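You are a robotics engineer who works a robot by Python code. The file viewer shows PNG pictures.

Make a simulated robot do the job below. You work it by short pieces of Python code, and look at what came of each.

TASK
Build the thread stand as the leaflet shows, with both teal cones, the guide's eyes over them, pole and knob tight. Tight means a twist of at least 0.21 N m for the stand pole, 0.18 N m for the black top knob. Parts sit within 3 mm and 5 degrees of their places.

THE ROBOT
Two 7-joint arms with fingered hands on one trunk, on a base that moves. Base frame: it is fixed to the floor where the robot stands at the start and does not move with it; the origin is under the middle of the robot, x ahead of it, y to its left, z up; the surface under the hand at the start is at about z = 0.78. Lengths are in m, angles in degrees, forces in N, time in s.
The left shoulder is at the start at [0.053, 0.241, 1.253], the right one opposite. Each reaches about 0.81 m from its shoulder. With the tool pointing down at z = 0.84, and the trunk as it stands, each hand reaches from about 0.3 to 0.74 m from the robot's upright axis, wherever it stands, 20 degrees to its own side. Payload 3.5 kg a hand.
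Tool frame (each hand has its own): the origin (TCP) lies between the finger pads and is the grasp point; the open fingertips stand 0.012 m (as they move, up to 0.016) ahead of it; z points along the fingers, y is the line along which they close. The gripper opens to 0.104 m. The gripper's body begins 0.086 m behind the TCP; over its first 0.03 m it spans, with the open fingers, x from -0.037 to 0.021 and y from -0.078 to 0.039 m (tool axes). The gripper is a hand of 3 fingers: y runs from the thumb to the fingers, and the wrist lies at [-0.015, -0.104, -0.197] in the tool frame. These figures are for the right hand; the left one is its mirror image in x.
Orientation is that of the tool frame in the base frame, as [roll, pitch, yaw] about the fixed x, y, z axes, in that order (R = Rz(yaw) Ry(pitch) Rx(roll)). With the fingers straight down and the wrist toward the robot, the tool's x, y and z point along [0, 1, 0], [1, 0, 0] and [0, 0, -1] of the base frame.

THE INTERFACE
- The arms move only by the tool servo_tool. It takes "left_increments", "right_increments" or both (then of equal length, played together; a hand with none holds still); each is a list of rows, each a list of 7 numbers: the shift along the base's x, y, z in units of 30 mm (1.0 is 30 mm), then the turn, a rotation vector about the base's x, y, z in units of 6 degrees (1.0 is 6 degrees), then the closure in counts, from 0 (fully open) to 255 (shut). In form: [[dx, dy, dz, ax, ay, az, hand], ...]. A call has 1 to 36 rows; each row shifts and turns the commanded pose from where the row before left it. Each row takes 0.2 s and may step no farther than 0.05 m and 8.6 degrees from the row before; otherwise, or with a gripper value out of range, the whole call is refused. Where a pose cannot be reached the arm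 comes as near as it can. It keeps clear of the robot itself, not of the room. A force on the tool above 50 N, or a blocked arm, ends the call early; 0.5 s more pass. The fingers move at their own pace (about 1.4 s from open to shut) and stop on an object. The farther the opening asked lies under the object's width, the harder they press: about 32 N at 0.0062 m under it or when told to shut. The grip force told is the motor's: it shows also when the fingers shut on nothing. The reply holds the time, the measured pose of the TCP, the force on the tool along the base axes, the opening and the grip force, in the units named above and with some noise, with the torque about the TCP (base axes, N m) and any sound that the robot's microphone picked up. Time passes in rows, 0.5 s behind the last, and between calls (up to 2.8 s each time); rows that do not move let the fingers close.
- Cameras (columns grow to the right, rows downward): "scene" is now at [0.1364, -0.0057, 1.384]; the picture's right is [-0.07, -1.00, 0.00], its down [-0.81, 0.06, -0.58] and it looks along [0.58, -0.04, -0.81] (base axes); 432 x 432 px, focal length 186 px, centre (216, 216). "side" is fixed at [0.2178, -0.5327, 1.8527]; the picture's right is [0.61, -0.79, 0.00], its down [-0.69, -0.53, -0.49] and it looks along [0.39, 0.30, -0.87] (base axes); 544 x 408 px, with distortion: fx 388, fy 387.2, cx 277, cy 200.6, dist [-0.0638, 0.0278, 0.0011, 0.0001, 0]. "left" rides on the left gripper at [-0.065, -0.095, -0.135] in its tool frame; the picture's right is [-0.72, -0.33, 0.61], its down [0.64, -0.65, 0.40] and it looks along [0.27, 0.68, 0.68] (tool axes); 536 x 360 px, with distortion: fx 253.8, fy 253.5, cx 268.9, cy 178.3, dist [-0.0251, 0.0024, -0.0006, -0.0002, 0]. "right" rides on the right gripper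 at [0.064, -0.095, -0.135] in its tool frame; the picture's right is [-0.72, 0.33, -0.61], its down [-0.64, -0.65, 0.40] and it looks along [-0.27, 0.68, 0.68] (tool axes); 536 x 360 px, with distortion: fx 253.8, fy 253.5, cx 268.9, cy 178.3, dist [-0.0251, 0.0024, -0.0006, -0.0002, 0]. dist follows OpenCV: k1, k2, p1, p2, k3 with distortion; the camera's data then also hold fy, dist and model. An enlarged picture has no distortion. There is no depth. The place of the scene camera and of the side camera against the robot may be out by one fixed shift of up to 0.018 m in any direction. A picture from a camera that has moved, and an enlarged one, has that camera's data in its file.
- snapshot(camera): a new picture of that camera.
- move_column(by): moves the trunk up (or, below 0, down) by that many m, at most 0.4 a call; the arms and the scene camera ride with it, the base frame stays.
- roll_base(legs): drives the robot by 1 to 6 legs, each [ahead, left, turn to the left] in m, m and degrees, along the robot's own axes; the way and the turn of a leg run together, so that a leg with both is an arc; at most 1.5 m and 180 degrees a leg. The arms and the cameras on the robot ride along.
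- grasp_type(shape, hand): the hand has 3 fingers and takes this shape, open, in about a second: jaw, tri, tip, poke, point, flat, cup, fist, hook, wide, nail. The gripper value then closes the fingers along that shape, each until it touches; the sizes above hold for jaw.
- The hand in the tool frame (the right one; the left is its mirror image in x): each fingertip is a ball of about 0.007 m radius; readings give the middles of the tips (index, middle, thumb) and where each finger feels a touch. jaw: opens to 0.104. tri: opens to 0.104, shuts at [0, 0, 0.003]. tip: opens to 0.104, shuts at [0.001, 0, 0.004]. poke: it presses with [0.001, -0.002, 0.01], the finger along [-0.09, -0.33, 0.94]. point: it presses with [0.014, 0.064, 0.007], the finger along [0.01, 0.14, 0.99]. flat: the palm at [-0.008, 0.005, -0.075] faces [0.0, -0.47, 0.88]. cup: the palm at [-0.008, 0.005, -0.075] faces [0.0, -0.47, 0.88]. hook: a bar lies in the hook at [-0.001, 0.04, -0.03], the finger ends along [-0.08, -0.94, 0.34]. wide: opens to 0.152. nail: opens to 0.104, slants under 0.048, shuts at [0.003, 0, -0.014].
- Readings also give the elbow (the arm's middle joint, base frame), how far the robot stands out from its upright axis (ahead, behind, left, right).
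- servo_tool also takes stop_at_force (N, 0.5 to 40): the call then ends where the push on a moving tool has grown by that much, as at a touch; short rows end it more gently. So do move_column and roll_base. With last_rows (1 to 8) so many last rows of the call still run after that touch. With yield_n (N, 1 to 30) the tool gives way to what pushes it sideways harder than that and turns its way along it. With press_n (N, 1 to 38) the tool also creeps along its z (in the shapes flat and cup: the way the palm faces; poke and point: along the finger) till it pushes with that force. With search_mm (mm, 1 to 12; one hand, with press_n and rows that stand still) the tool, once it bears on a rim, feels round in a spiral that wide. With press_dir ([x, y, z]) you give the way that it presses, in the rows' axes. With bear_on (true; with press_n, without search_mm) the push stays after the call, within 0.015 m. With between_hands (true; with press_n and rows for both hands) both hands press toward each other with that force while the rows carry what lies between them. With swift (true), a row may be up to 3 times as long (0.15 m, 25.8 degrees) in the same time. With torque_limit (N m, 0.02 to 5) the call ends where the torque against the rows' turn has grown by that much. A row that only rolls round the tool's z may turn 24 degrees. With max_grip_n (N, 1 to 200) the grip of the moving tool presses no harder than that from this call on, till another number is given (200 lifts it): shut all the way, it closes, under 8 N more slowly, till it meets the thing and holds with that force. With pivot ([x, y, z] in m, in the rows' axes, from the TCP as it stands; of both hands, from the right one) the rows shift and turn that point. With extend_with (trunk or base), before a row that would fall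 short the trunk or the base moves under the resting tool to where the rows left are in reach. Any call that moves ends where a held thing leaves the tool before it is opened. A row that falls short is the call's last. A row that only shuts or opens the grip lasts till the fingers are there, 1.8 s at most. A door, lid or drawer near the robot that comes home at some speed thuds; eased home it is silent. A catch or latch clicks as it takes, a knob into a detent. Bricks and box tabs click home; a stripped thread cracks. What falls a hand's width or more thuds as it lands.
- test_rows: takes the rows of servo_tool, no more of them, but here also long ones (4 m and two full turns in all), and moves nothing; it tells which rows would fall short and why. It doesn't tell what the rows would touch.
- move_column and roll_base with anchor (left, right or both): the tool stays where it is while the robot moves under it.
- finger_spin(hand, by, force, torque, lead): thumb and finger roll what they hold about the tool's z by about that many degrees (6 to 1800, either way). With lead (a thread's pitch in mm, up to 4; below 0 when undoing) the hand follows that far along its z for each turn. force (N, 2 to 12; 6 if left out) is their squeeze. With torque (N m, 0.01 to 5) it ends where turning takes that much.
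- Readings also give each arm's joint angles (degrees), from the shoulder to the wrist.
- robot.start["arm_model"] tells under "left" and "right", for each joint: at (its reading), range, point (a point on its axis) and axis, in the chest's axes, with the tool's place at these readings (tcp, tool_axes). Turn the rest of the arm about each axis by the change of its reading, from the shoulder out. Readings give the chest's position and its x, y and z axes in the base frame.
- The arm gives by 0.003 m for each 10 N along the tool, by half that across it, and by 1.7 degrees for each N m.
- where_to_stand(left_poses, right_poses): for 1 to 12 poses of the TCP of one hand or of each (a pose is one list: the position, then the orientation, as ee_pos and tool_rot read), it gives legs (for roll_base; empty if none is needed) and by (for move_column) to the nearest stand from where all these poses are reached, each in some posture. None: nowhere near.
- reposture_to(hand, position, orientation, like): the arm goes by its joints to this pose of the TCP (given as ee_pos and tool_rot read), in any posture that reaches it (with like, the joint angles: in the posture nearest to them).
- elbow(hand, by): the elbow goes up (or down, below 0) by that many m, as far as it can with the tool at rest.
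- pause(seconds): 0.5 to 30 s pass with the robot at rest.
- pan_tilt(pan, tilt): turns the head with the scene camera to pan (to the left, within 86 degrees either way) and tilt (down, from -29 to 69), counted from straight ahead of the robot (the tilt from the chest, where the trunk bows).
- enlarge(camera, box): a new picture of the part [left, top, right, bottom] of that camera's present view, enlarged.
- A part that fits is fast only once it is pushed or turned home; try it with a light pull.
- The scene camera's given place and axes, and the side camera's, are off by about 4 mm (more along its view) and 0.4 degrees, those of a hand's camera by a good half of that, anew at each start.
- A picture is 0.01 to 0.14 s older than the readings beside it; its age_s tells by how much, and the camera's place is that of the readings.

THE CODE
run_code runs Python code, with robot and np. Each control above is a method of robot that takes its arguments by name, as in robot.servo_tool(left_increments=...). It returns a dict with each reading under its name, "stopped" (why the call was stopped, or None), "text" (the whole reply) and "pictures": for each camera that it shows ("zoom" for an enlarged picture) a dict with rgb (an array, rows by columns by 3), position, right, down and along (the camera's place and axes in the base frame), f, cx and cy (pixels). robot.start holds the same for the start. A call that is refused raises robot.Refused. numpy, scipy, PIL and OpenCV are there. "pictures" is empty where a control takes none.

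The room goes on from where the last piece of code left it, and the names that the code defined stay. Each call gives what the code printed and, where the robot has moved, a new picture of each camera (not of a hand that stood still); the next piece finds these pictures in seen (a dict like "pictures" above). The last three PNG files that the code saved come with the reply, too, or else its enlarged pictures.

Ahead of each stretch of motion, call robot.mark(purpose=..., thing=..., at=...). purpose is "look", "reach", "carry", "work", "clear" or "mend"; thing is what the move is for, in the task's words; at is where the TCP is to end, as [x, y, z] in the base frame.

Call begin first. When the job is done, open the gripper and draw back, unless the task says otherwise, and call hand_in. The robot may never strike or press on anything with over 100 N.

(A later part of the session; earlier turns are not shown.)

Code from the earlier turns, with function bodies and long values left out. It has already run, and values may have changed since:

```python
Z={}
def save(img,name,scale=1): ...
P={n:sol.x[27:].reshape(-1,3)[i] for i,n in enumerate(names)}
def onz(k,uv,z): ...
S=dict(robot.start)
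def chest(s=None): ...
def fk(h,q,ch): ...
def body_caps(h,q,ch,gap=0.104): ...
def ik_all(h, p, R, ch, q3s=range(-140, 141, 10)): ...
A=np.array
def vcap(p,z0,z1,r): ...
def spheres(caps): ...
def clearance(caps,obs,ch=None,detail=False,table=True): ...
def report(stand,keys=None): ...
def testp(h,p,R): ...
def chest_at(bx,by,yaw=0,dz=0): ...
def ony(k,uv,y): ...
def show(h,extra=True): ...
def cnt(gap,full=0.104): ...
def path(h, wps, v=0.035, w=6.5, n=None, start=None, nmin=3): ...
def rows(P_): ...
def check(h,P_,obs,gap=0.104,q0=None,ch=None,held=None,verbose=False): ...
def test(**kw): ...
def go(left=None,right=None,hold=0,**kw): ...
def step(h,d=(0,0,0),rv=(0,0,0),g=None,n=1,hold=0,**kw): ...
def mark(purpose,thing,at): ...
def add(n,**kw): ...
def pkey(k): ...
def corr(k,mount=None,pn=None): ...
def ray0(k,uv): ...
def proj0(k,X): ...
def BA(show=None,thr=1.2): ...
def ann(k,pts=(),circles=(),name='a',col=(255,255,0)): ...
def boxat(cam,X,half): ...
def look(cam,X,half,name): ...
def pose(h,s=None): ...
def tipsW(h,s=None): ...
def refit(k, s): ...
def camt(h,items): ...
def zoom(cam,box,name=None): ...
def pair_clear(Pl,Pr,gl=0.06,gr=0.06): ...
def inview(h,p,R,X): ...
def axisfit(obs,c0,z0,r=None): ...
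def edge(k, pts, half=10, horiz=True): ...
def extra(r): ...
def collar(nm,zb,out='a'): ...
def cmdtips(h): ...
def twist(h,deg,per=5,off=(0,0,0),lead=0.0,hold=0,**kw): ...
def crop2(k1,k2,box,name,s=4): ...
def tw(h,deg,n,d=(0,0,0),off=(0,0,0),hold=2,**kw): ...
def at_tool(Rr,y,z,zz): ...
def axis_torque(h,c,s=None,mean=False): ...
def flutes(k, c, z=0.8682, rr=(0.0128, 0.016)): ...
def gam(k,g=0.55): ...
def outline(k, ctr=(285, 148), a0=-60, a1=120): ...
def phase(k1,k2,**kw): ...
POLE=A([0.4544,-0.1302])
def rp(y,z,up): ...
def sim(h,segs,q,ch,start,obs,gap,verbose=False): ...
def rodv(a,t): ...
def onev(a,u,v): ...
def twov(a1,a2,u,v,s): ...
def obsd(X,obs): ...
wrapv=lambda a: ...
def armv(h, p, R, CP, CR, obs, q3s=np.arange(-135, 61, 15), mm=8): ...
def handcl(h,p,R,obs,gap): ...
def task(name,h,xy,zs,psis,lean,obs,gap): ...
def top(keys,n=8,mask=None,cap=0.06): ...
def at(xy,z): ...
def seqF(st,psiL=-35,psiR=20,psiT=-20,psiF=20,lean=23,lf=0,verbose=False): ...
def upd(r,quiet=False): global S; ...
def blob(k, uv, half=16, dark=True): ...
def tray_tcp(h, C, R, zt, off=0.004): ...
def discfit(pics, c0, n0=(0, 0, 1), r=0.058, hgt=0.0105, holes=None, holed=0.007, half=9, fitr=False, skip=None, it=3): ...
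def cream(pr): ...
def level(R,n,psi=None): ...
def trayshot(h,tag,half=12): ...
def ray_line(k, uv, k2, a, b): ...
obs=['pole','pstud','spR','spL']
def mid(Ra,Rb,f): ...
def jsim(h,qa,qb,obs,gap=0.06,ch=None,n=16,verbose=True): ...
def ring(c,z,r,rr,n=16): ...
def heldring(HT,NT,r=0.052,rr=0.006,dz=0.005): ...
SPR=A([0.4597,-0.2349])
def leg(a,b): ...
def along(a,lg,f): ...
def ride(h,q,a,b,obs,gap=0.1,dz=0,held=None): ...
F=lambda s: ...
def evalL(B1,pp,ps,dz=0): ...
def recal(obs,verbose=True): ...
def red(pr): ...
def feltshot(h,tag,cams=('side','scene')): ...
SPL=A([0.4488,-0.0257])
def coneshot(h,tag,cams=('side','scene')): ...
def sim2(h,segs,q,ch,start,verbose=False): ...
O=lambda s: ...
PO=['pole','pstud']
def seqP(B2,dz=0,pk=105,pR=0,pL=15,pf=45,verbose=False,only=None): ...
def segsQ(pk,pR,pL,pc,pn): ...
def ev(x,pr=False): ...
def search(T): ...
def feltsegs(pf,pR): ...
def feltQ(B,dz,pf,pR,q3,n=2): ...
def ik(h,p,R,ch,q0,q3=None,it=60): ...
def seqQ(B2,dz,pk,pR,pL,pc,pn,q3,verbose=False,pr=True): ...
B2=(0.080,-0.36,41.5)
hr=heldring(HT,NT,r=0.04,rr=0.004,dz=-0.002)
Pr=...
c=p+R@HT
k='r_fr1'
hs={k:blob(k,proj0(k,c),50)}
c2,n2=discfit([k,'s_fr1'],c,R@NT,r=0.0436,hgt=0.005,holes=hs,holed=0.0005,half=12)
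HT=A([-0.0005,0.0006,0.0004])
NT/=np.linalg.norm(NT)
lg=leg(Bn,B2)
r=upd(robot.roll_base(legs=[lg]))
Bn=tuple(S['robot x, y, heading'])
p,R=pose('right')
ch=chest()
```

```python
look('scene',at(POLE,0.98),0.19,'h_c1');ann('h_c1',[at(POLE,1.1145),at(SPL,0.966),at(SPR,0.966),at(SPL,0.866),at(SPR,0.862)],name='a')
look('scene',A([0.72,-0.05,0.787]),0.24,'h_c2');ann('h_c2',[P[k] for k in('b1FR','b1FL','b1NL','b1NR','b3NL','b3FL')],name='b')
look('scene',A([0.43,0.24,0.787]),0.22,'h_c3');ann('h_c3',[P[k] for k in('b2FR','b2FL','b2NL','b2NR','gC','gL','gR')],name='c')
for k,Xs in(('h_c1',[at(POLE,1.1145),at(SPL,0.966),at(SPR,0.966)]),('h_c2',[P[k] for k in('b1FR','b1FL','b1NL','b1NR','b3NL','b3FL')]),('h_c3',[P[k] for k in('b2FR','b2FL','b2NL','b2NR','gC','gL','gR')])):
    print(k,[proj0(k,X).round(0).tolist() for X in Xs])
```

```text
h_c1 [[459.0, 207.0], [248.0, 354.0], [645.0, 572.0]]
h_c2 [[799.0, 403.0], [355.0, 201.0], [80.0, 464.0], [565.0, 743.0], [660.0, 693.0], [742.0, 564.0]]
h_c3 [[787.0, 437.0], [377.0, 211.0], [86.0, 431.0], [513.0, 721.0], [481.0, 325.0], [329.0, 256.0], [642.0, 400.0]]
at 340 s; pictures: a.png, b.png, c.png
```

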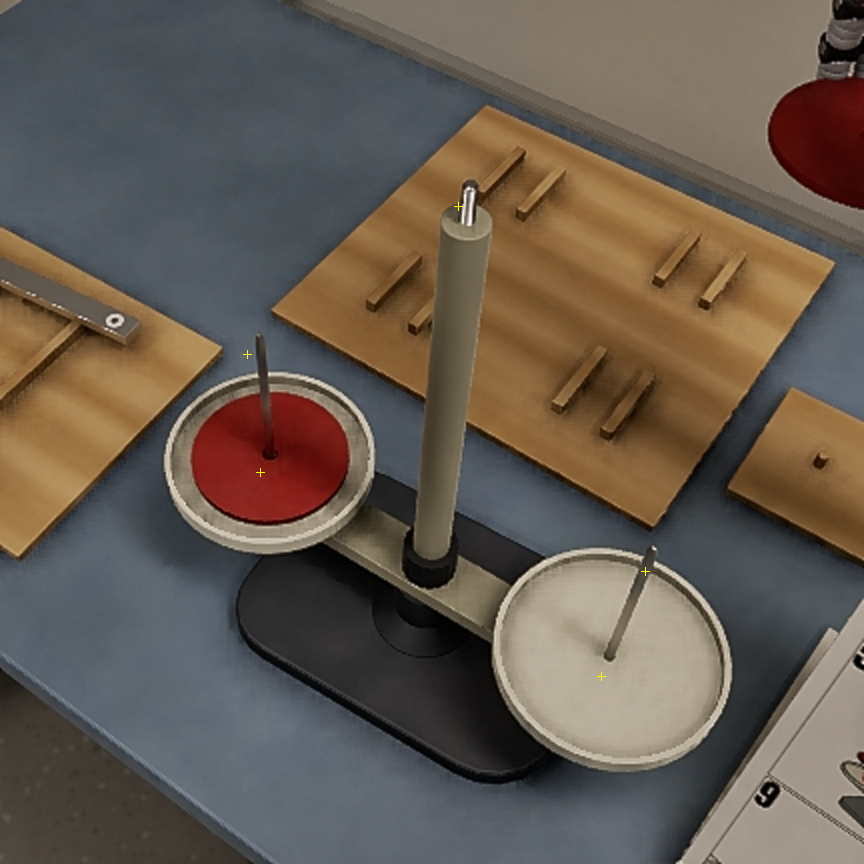

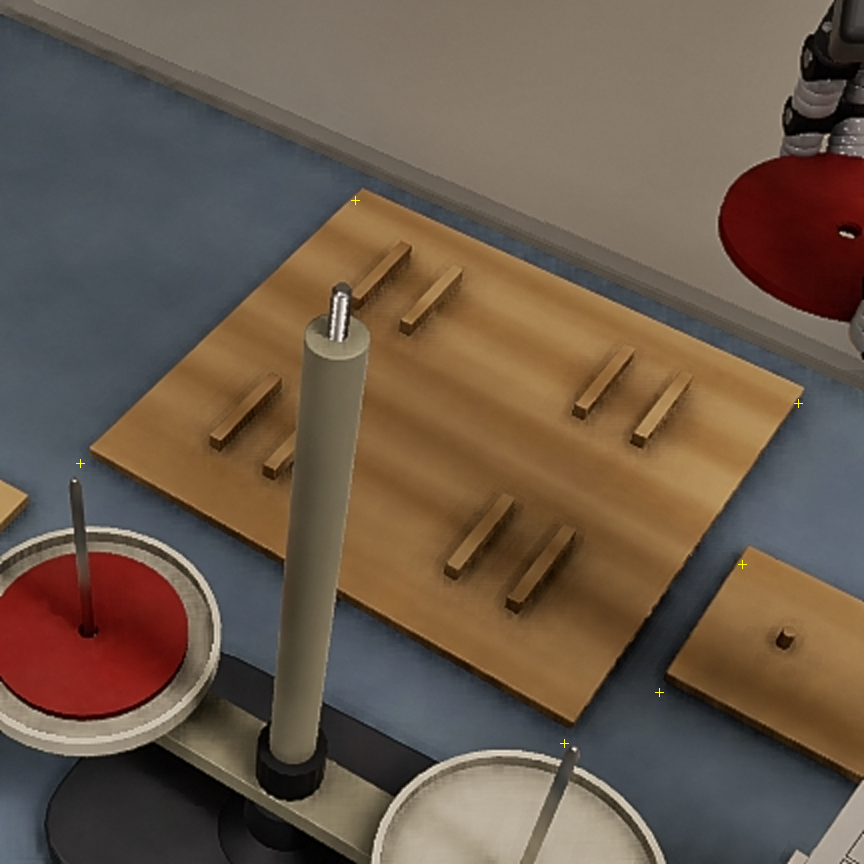

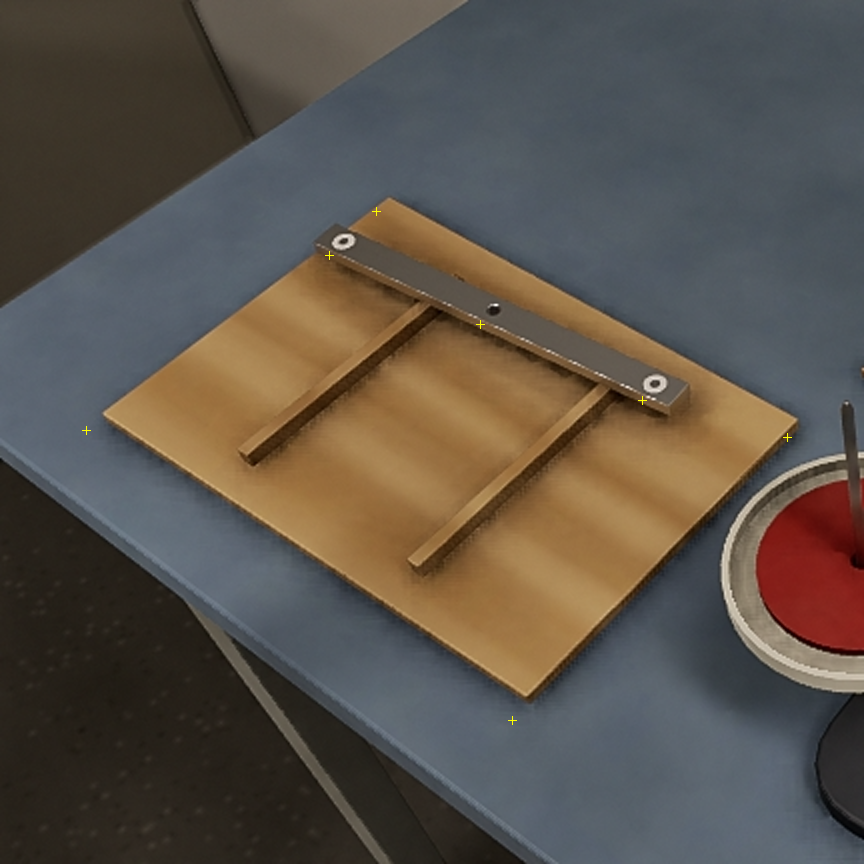

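```python
ob=[('h_c1',at(POLE,1.1145),(470.5,184)),('h_c1',at(SPL,0.966),(260,335)),('h_c1',at(SPR,0.966),(654,547)),
('h_c1',P['b1FL'],(486,105)),('h_c1',P['b1NL'],(272,311)),('h_c1',P['b1FR'],(834,262)),('h_c1',P['b1NR'],(653,523)),('h_c1',P['b3NL'],(727,489)),('h_c1',P['b3FL'],(792,388)),('h_c1',P['b2FR'],(222,346)),('h_c1',P['b2NR'],(20,553)),
('h_c2',P['b1FL'],(362,188)),('h_c2',P['b1NL'],(91,448)),('h_c2',P['b1FR'],(804,388)),('h_c2',P['b1NR'],(573,721)),('h_c2',P['b3NL'],(666,675)),('h_c2',P['b3FL'],(748,547)),
('h_c3',P['b2FL'],(390,197)),('h_c3',P['b2NL'],(104,412)),('h_c3',P['b2NR'],(529,695)),('h_c3',P['b2FR'],(798,421)),('h_c3',P['gC'],(493,309.5)),('h_c3',P['gL'],(343.5,241.5)),('h_c3',P['gR'],(655,383.5))]
recal(ob)
look('side',at(SPR,0.92),0.08,'s_c1');ann('s_c1',[at(SPR,0.966),at(SPR,0.862)],name='b')
ann('h_c1',[at(POLE,1.1145),at(SPL,0.966),at(SPR,0.966),at(SPL,0.866),at(SPR,0.862)],name='a')
```

```text
prior res 1.61
[-1.   0.6 -0.3] [ 0.    0.01 -0.  ] [ 0.7 -0.6 -0.6  0.4 -0.7  0.4  0.7  0.2 -0.  -1.   1.1  0.5 -0.7  3.7 -0.2 -1.5 -1.  -0.2  1.1  1.6 -0.4  4.5  0.5  0.6 -0.4 -0.3 -0.4 -0.4 -0.9
  1.1  0.4 -2.4 -0.2 -0.8 -0.   0.3 -0.4  1.2 -0.4  3.1  0.7 -1.3  1.3 -1.   0.4 -1.1  0.2 -0.8]
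at 340 s; pictures: b.png, a.png
```

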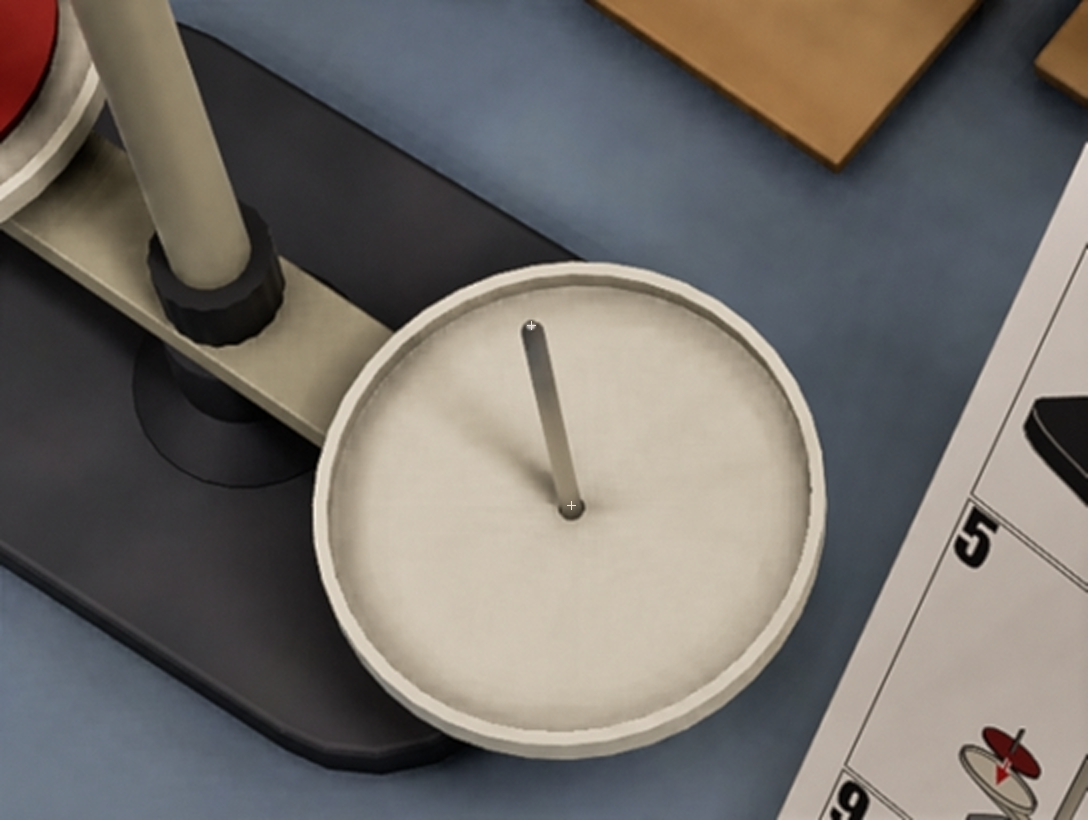

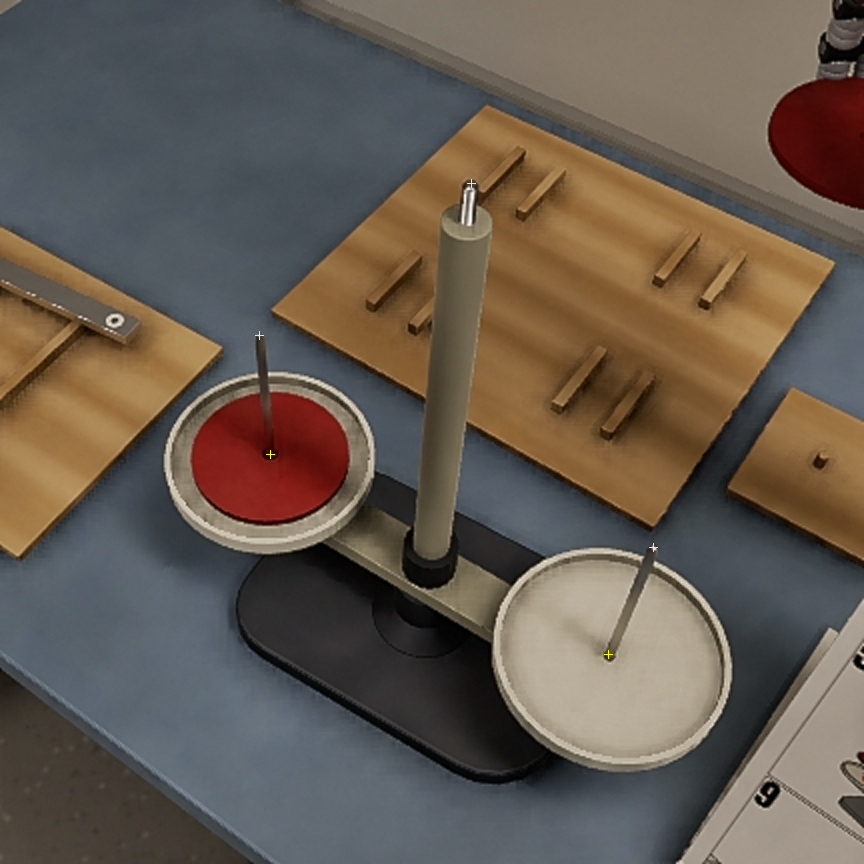

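```python
p,R=pose('right');ch=chest()
for q3 in (-96,-115,-125,-135,-142):
    qs=[q for q in ik_all('right',p,R,ch,[q3]) if q[5]<0 and q[1]<120]
    out,q,cur=sim2('right',[('felt>',[(at((0.53,-0.23),1.03),O(13)),(at(SPR,0.985),O(5))],PO,0.1,None)]+segsQ(-92,5,-22,-88,-88),qs[0],ch,(p,R))
    print(q3,fk('right',qs[0],ch)[2][3].round(3));print('   '+'\n   '.join(out))
print(PO)
```

```text
-96 [ 0.574 -0.569  1.262]
   felt>:56(leafB/th2@1) m2j6 q3=-100
   felt>R:46(leafB/elbow@4) m2j6 q3=-111
   >plug1:48(leafB/fore@19) m1j6 q3=-107
   plug>L:10(pstud/fore@19) m1j6 q3=-110
   >plug2:17(pstud/fore@0) m2j6 q3=-110
   plug>R:48(leafB/held@12) m5j6 q3=-120
   >cone:42(leafB/th2@7) m3j6 q3=-127
   cone>R:44(leafF/held@19) m5j4 q3=-118
   >knob:36(leafB/elbow@18) m6j4 q3=-112
-115 [ 0.571 -0.564  1.302]
   felt>:56(leafB/th2@1) m7j4 q3=-114
   felt>R:53(leafF/backM@4) m7j4 q3=-123
   >plug1:52(leafB/fore@19) m4j7 q3=-115
   plug>L:16(pstud/fore@19) m4j6 q3=-114
   >plug2:23(pstud/fore@0) m6j6 q3=-117
   plug>R:48(leafB/held@12) m6j4 q3=-124
   >cone:42(leafB/th2@7) m4j6 q3=-136
   cone>R:44(leafF/held@19) m5j4 q3=-123
   >knob:42(leafB/fore@18) m6j4 q3=-119
-125 [ 0.567 -0.559  1.325]
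   felt>:56(leafB/th2@1) m7j4 q3=-120
   felt>R:53(leafF/backM@4) m7j4 q3=-129
   >plug1:52(leafB/mid2@5) m4j7 q3=-125
   plug>L:25(pstud/fore@19) m4j7 q3=-120
   >plug2:34(pstud/fore@0) m10j2 q3=-127
   plug>R:48(leafB/held@12) m6j4 q3=-130
   >cone:42(leafB/th2@7) m1j3 q3=-146
   cone>R:44(leafF/held@19) m2j3 q3=-129
   >knob:45(leafB/fore@18) m6j4 q3=-128
-135 [ 0.561 -0.55   1.35 ]
   felt>:56(leafB/th2@1) m7j4 q3=-126
   felt>R:53(leafF/backM@4) m7j4 q3=-135
   >plug1:52(leafB/mid2@5) m4j7 q3=-134
   plug>L:35(pstud/fore@19) m4j7 q3=-125
   >plug2:43(pstud/fore@0) m8j2 q3=-135
   plug>R:48(leafB/held@12) m6j4 q3=-136
   >cone:42(leafB/th2@7) m1j3 q3=-146
   cone>R:44(leafF/held@19) m2j3 q3=-129
   >knob:45(leafB/fore@18) m6j4 q3=-128
-142 [ 0.555 -0.541  1.37 ]
   felt>:56(leafB/th2@1) m5j3 q3=-130
   felt>R:53(leafF/backM@4) m7j4 q3=-138
   >plug1:52(leafB/mid2@5) m4j7 q3=-139
   plug>L:42(pstud/fore@19) m4j7 q3=-129
   >plug2:50(pstud/fore@0) m3j3 q3=-141
   plug>R:48(leafB/held@12) m3j3 q3=-139
   >cone:42(leafB/th2@7) m1j3 q3=-146
   cone>R:44(leafF/held@19) m2j3 q3=-129
   >knob:45(leafB/fore@18) m6j4 q3=-128
['pole', 'pstud']
at 340 s; pictures: none, as the robot has not moved
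```

```python
r=upd(robot.elbow(hand='right',by=0.09));print(r['text'][:200]);show('right')
hr=heldring(HT,NT,r=0.04,rr=0.004,dz=-0.002)
Rt=level(O(5),O(5)@NT,5)
tgt=at(SPR,0.966+0.005+0.009)-Rt@HT
Pr=path('right',[(at((0.53,-0.23),1.03),O(13),None),(tgt+[0.006,0,0.012],Rt,None),(tgt,Rt,None)],v=0.028)
q=check('right',Pr,PO,held=hr);test(right=Pr)
```

```text
t: 341.2
left_ee_pos: [0.1965, 0.2394, 0.9774]
left_tool_rot: [-179.9, -0.2, 122.4]
left_contact_force: [-0.7, -0.6, -0.8]
left_ft_torque: [0.0, -0.03, 0.0]
left_finger_gap: 0.0516
left_grasp_force: 1
right p [0.6517, -0.2196, 1.0508] rot [-180.0, -0.2, 125.1] F [0.6, -0.2, -0.5] T [0.02, 0.0, -0.01] gap 0.0798 grip 7.2
   q [129.2, 51.8, -134.8, 114.1, 63.1, -52.7, 78.8] elbow [0.5603, -0.5536, 1.3506] tips [[0.0058, 0.0473, 0.0035], [-0.0112, 0.0478, 0.0037], [-0.0002, -0.0487, 0.0037]] chest [0.1034, -0.3387, 1.2549] t 341.2
rows 10 min clearance ((0.042, 'leafB', 'held'), 4, True) ik fails [] end q [ 114.   23. -127.  137.   61.  -91.  154.] elbow [ 0.549 -0.391  1.329]
every row is in reach
at 341 s; pictures: scene, side
```

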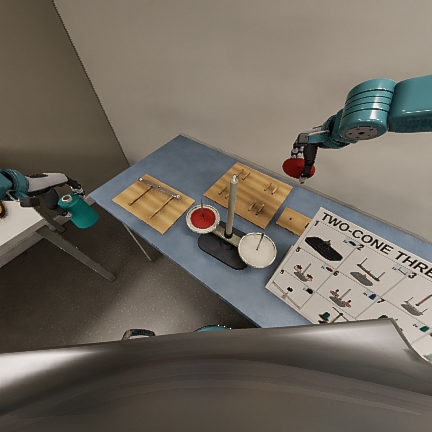

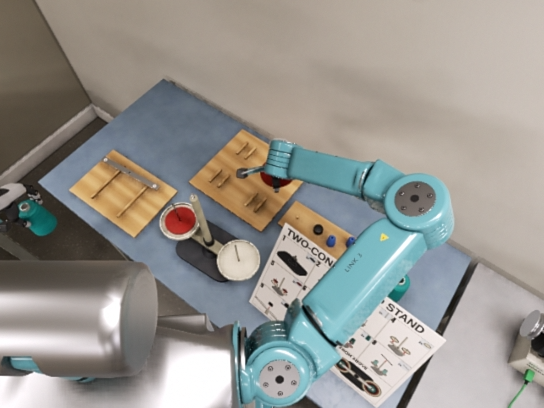

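```python
Pr=path('right',[(at((0.53,-0.23),1.03),O(13),None),(tgt+[0.006,0,0.012],Rt,None),(tgt,Rt,None)],v=0.022)
q=check('right',Pr,PO,held=hr)
r=go(right=Pr)
c2,n2=feltshot('right','fr2');print(c2[:2]-SPR)
```

```text
rows 12 min clearance ((0.041, 'leafF', 'held'), 6, True) ik fails [] end q [ 114.   23. -127.  137.   61.  -91.  154.] elbow [ 0.549 -0.391  1.329]
right p [0.4595, -0.2325, 0.9802] rot [179.3, -0.3, 95.3] F [-0.3, -0.3, -0.1] T [0.01, 0.02, -0.03] gap 0.0799 grip 7.2
   q [107.5, 26.6, -120.4, 136.8, 58.8, -97.3, 149.5] elbow [0.5592, -0.4059, 1.2963] tips [[0.0058, 0.0473, 0.0035], [-0.0112, 0.0478, 0.0037], [-0.0002, -0.0487, 0.0037]] chest [0.104, -0.3376, 1.2531] t 344.1
  * left_touch : [[-0.0049, 0.03, 0.0043], [0.0113, 0.0306, 0.0046], [-0.0014, -0.0247, 0.0032]]
  * right_touch : [[0.005, 0.0424, 0.0041], [-0.0094, 0.0428, 0.004], [0.0011, -0.0429, 0.0031]]
  * right joints allow a turn about the tool's z of : [30.0, -30.0]
c [ 0.4601 -0.233   0.9801] tilt x,y deg [1.5 2.8] r 0.0436 n {'r_fr2': 41, 's_fr2': 28, 'h_fr2': 18} med res 0.83
in tool [-0.0003  0.0001 -0.0009] [ 0.051  0.044 -0.998]
[0.0004 0.0019]
at 344 s; pictures: scene, right, side, a.png, b.png, c.png
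```

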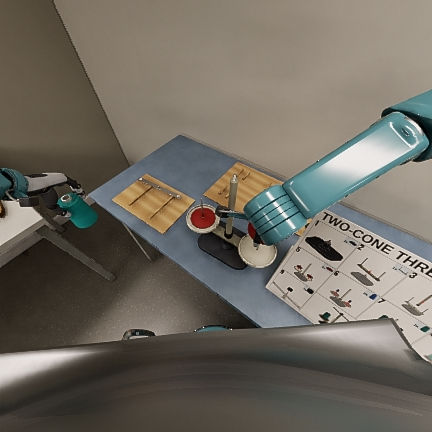

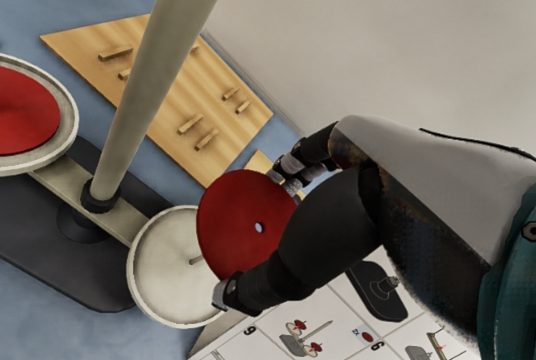

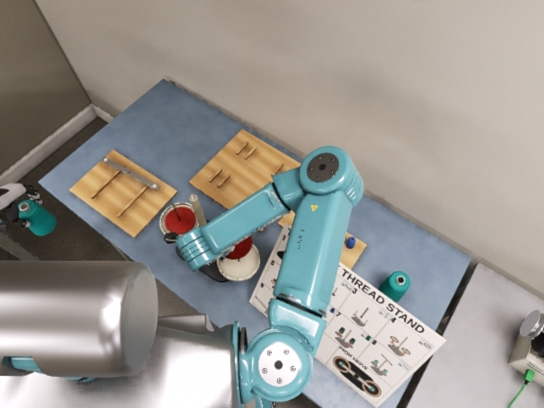

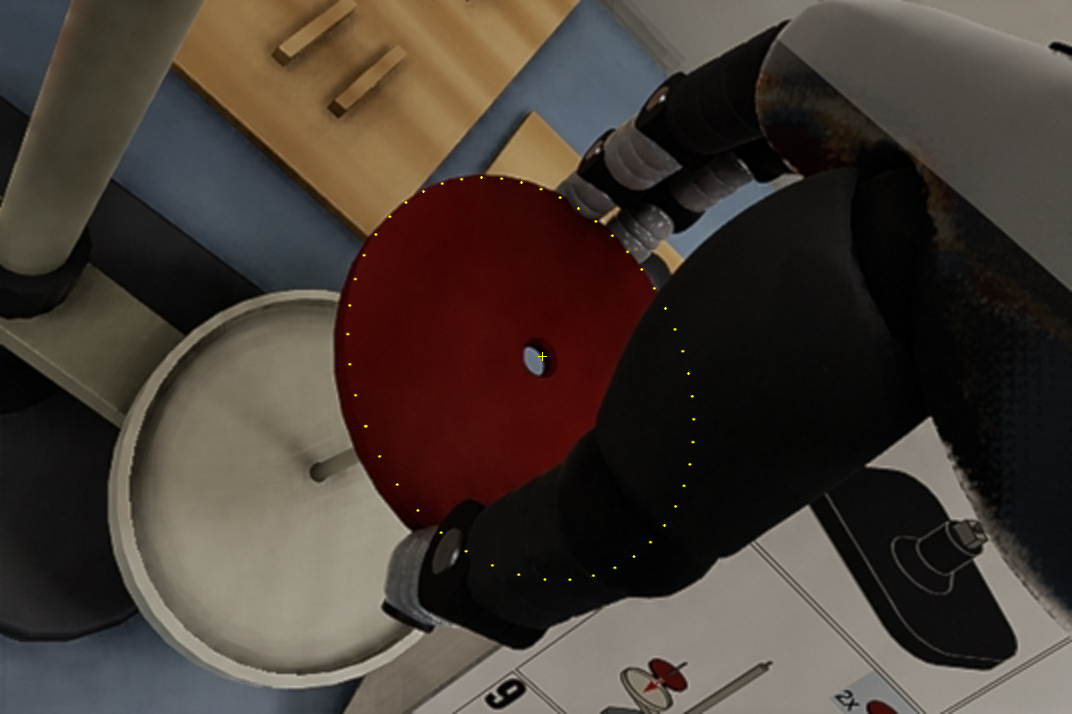

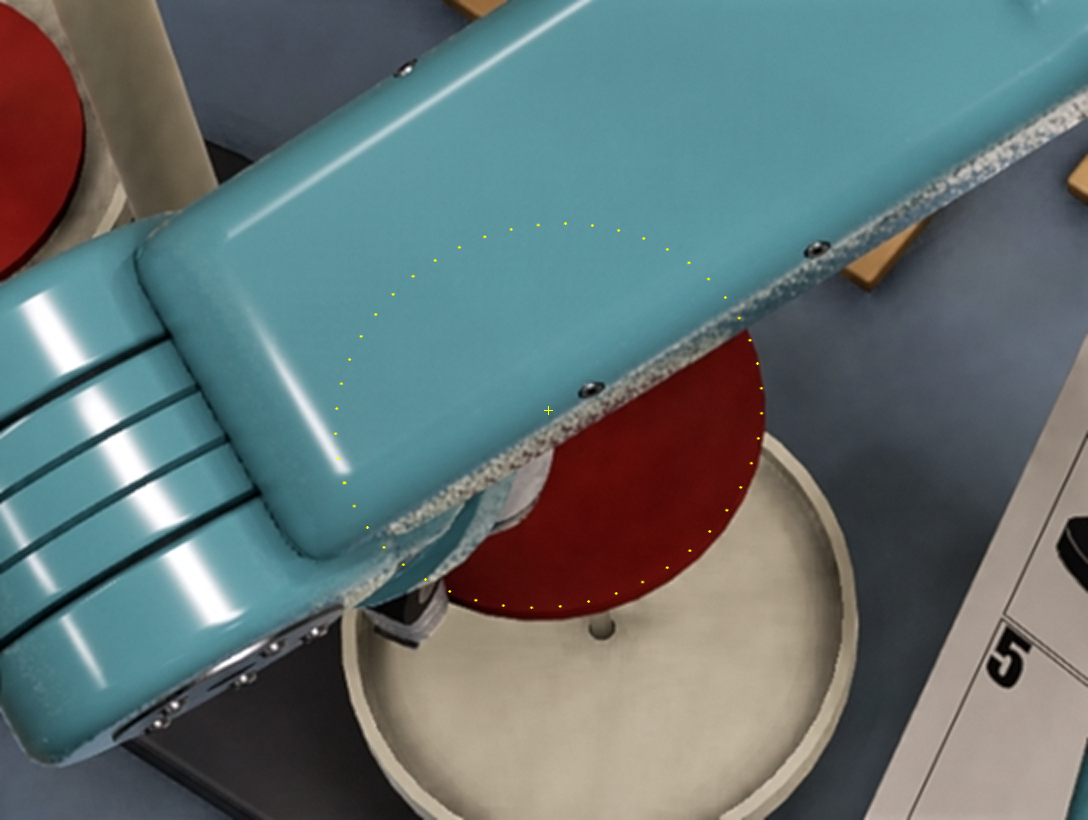

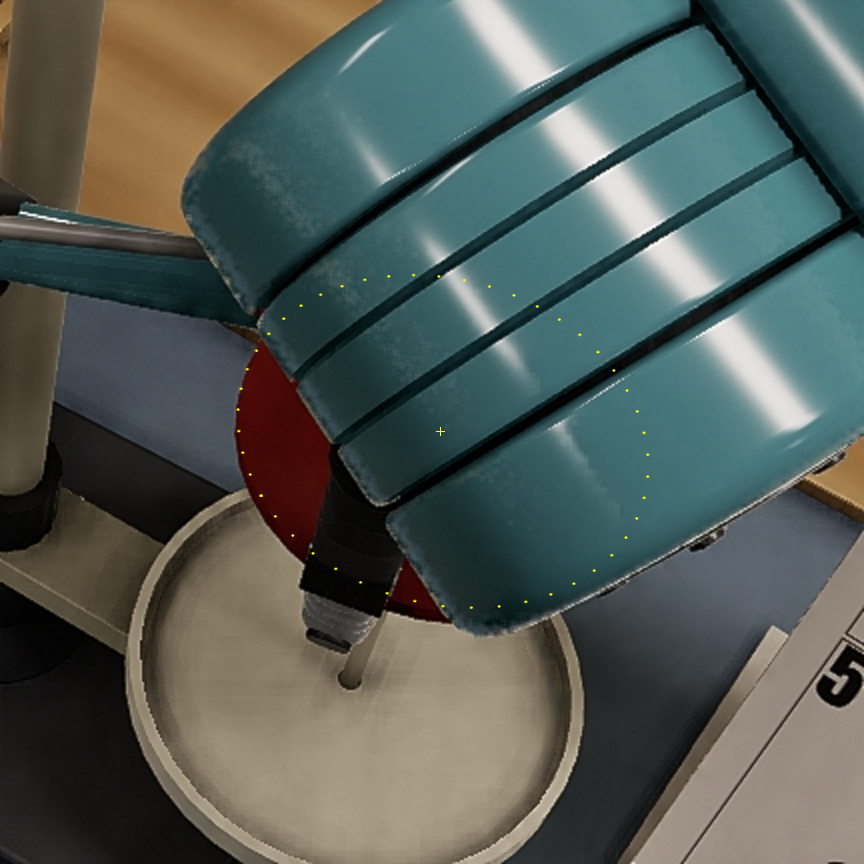

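```python
for k,uv in (('r_fr2',(319,471)),('s_fr2',(601.5,627)),('h_fr2',(350.5,679))):
    print(k,proj0(k,at(SPR,0.862)).round(1),(onz(k,uv,0.862)[:2]-SPR).round(4))
print(onz('r_fr2',(538,357),0.980)[:2]-SPR, pose('right')[0])
ch=chest();print(clearance(body_caps('right',A(S['right_joint angles'],float),ch,0.08),PO,ch,detail=True))
```

```text
r_fr2 [321.  471.1] [-0.0004  0.0005]
s_fr2 [600.8 626.2] [-0.     -0.0002]
h_fr2 [349.3 677. ] [-0.0003 -0.0005]
[-0.0004  0.0027] [ 0.46   -0.2327  0.9792]
[(0.064, 'leafF', 'mid1'), (0.072, 'pole', 'backI'), (0.073, 'leafB', 'mid1'), (0.08, 'self', 'wrist')]
at 344 s; pictures: none, as the robot has not moved
```

```python
p,R=pose('right')
d=A([-0.0005,-0.0021,0])
Pr=path('right',[(p+d+[0,0,-0.005],None,None),(p+d+[0,0,-0.024],None,None)],n=7)
r=go(right=Pr,stop_at_force=2.5)
p,R=pose('right');print(p)
look('right',p,0.06,'r_fr3');save(Z['r_fr3']['rgb'],'a',2)
```

```text
right p [0.4585, -0.2364, 0.9553] rot [179.4, -0.3, 95.3] F [-0.4, 0.2, -0.1] T [-0.02, 0.05, 0.01] gap 0.0799 grip 7.6
   q [103.8, 25.9, -123.0, 135.6, 54.3, -96.8, 151.1] elbow [0.5601, -0.4001, 1.2786] tips [[0.0058, 0.0473, 0.0035], [-0.0112, 0.0478, 0.0037], [-0.0002, -0.0487, 0.0037]] chest [0.104, -0.3377, 1.2531] t 345.9
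  * left_touch : [[-0.0054, 0.0308, 0.0055], [0.0113, 0.0296, 0.0037], [0.0, -0.0258, 0.0034]]
  * right_touch : [[0.005, 0.042, 0.005], [-0.0088, 0.0433, 0.0039], [0.0013, -0.0425, 0.0028]]
  * right joints allow a turn about the tool's z of : [30.0, -90.0]
[ 0.4588 -0.236   0.954 ]
at 346 s; pictures: scene, right, side, a.png
```

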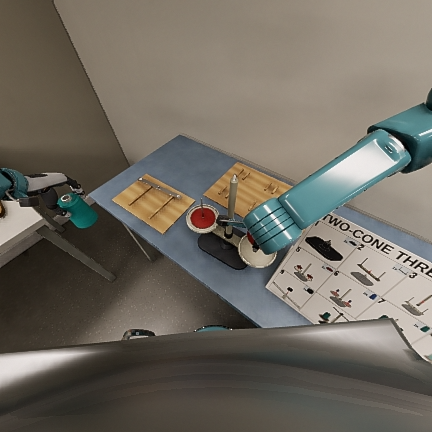

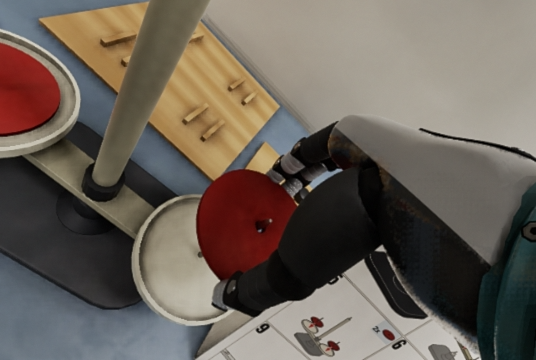

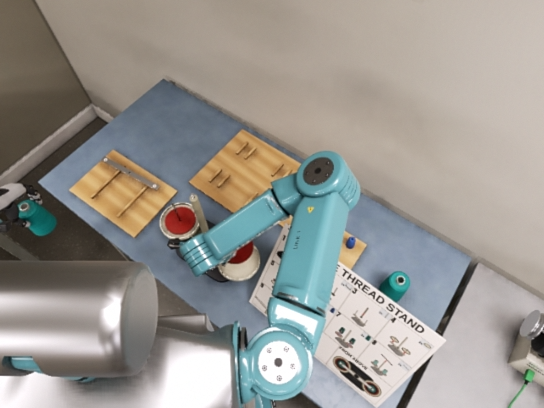

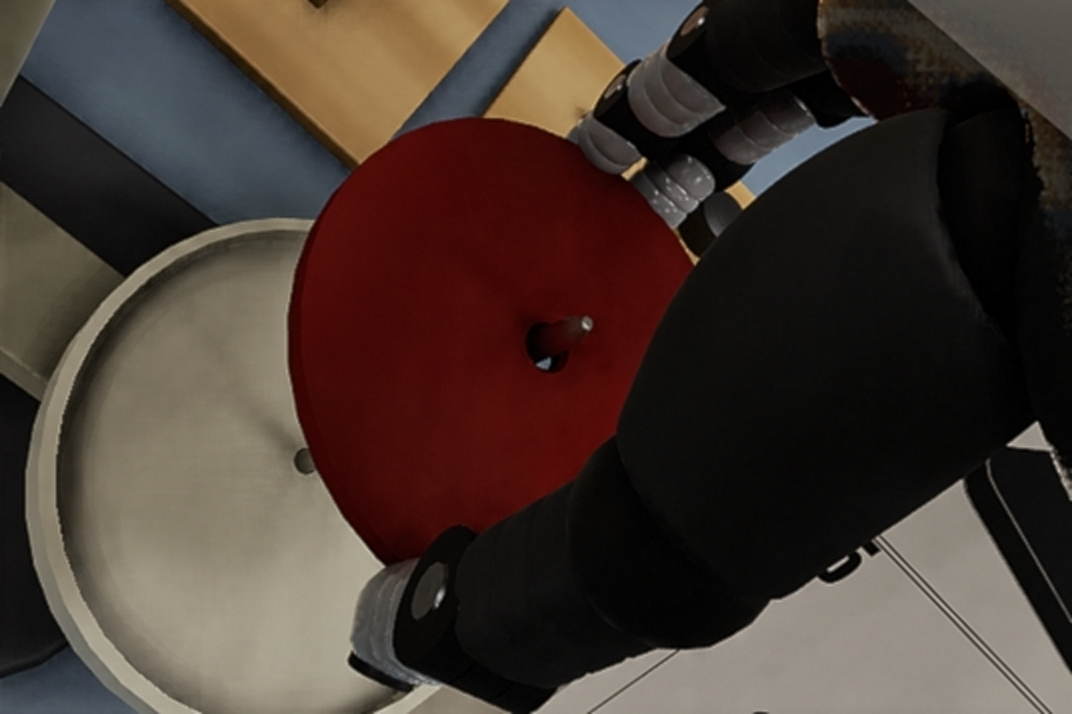

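```python
p,R=pose('right')
Pr=path('right',[(at(SPR+[-0.0003,-0.0001],0.895),None,None)],n=8)
q=check('right',Pr,PO,gap=0.1)
r=go(right=Pr,stop_at_force=2.5)
p,R=pose('right');print(p)
if not r['stopped']:
    mark('clear','felt (right)',at(SPR,1.0))
    r=step('right',g=85,n=1);extra(r)
```

```text
rows 8 min clearance ((0.053, 'leafF', 'backM'), 6, True) ik fails [] end q [  96.   23. -129.  129.   46.  -94.  154.] elbow [ 0.558 -0.386  1.238]
right p [0.4593, -0.2344, 0.898] rot [179.3, -0.3, 95.3] F [0.0, 0.1, -0.5] T [0.0, 0.03, -0.01] gap 0.0799 grip 7.1
   q [93.9, 24.9, -125.6, 129.6, 44.7, -96.5, 151.3] elbow [0.562, -0.3942, 1.2288] tips [[0.0058, 0.0473, 0.0035], [-0.0112, 0.0478, 0.0037], [-0.0002, -0.0487, 0.0037]] chest [0.1058, -0.3368, 1.2539] t 348.9
  * left_touch : [[-0.0047, 0.0301, 0.0049], [0.0111, 0.03, 0.0045], [0.0002, -0.0249, 0.0031]]
  * right_touch : [[0.0047, 0.042, 0.0033], [-0.0088, 0.043, 0.0031], [0.0013, -0.0436, 0.0032]]
  * right joints allow a turn about the tool's z of : [40.0, -100.0]
[ 0.4607 -0.2341  0.8984]
right p [0.4592, -0.2344, 0.898] rot [179.3, -0.3, 95.3] F [0.3, 0.2, -1.2] T [0.02, -0.03, -0.02] gap 0.0981 grip 0.1
   q [94.0, 24.9, -125.6, 129.6, 44.7, -96.5, 151.3] elbow [0.562, -0.3942, 1.2288] tips [[0.0055, 0.0577, 0.0028], [-0.0103, 0.0583, 0.0043], [-0.0002, -0.0591, 0.0019]] chest [0.1058, -0.3368, 1.2539] t 350.2
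  * left_mean force : [-0.08, 0.16, -1.31]
  * left_touch : [[-0.0051, 0.0306, 0.0041], [0.0112, 0.0295, 0.0043], [-0.0009, -0.025, 0.0023]]
  * right_mean force : [0.02, -0.01, 0.07]
  * right joints allow a turn about the tool's z of : [40.0, -100.0]
  * left_mean force : [-0.08, 0.16, -1.31]
  * left_touch : [[-0.0051, 0.0306, 0.0041], [0.0112, 0.0295, 0.0043], [-0.0009, -0.025, 0.0023]]
  * right_mean force : [0.02, -0.01, 0.07]
  * right joints allow a turn about the tool's z of : [40.0, -100.0]
at 350 s; pictures: scene, right, side
```

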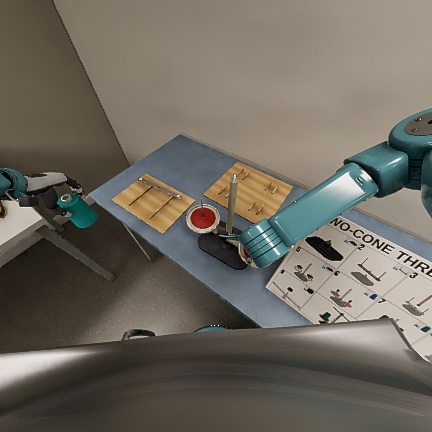

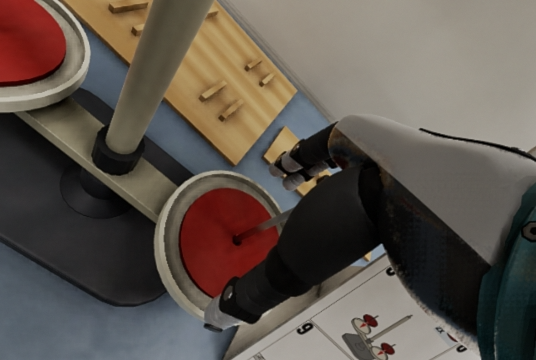

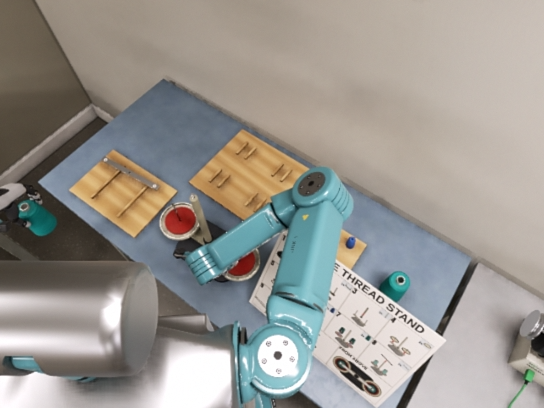

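```python
zoom('side',[250,225,450,408],'s_leaf');save(Z['s_leaf']['rgb'],'a',2)
print([k for k in Z if 'leaf' in k or 'lf' in k])
print(list(Z.keys())[:30])
```

```text
['h_leaf', 's_leaf']
['s_arm', 's_tray', 's_pole', 'h_arm', 'h_tray', 'h_base', 'r_base', 'r_tray', 'r_pole', 'l_base', 'l_tray', 'l_pole', 'l_arm', 'h_pole', 'h_cone', 's_coneL', 's_coneR', 's_base', 's_robot', 'h_leaf', 's_leaf', 'h_under', 's_lhand', 'h_rhand', 's_waist', 's_wall', 'l_bar1', 'l_bar2', 'l_bar3', 'l_bar4']
at 350 s; pictures: a.png
```

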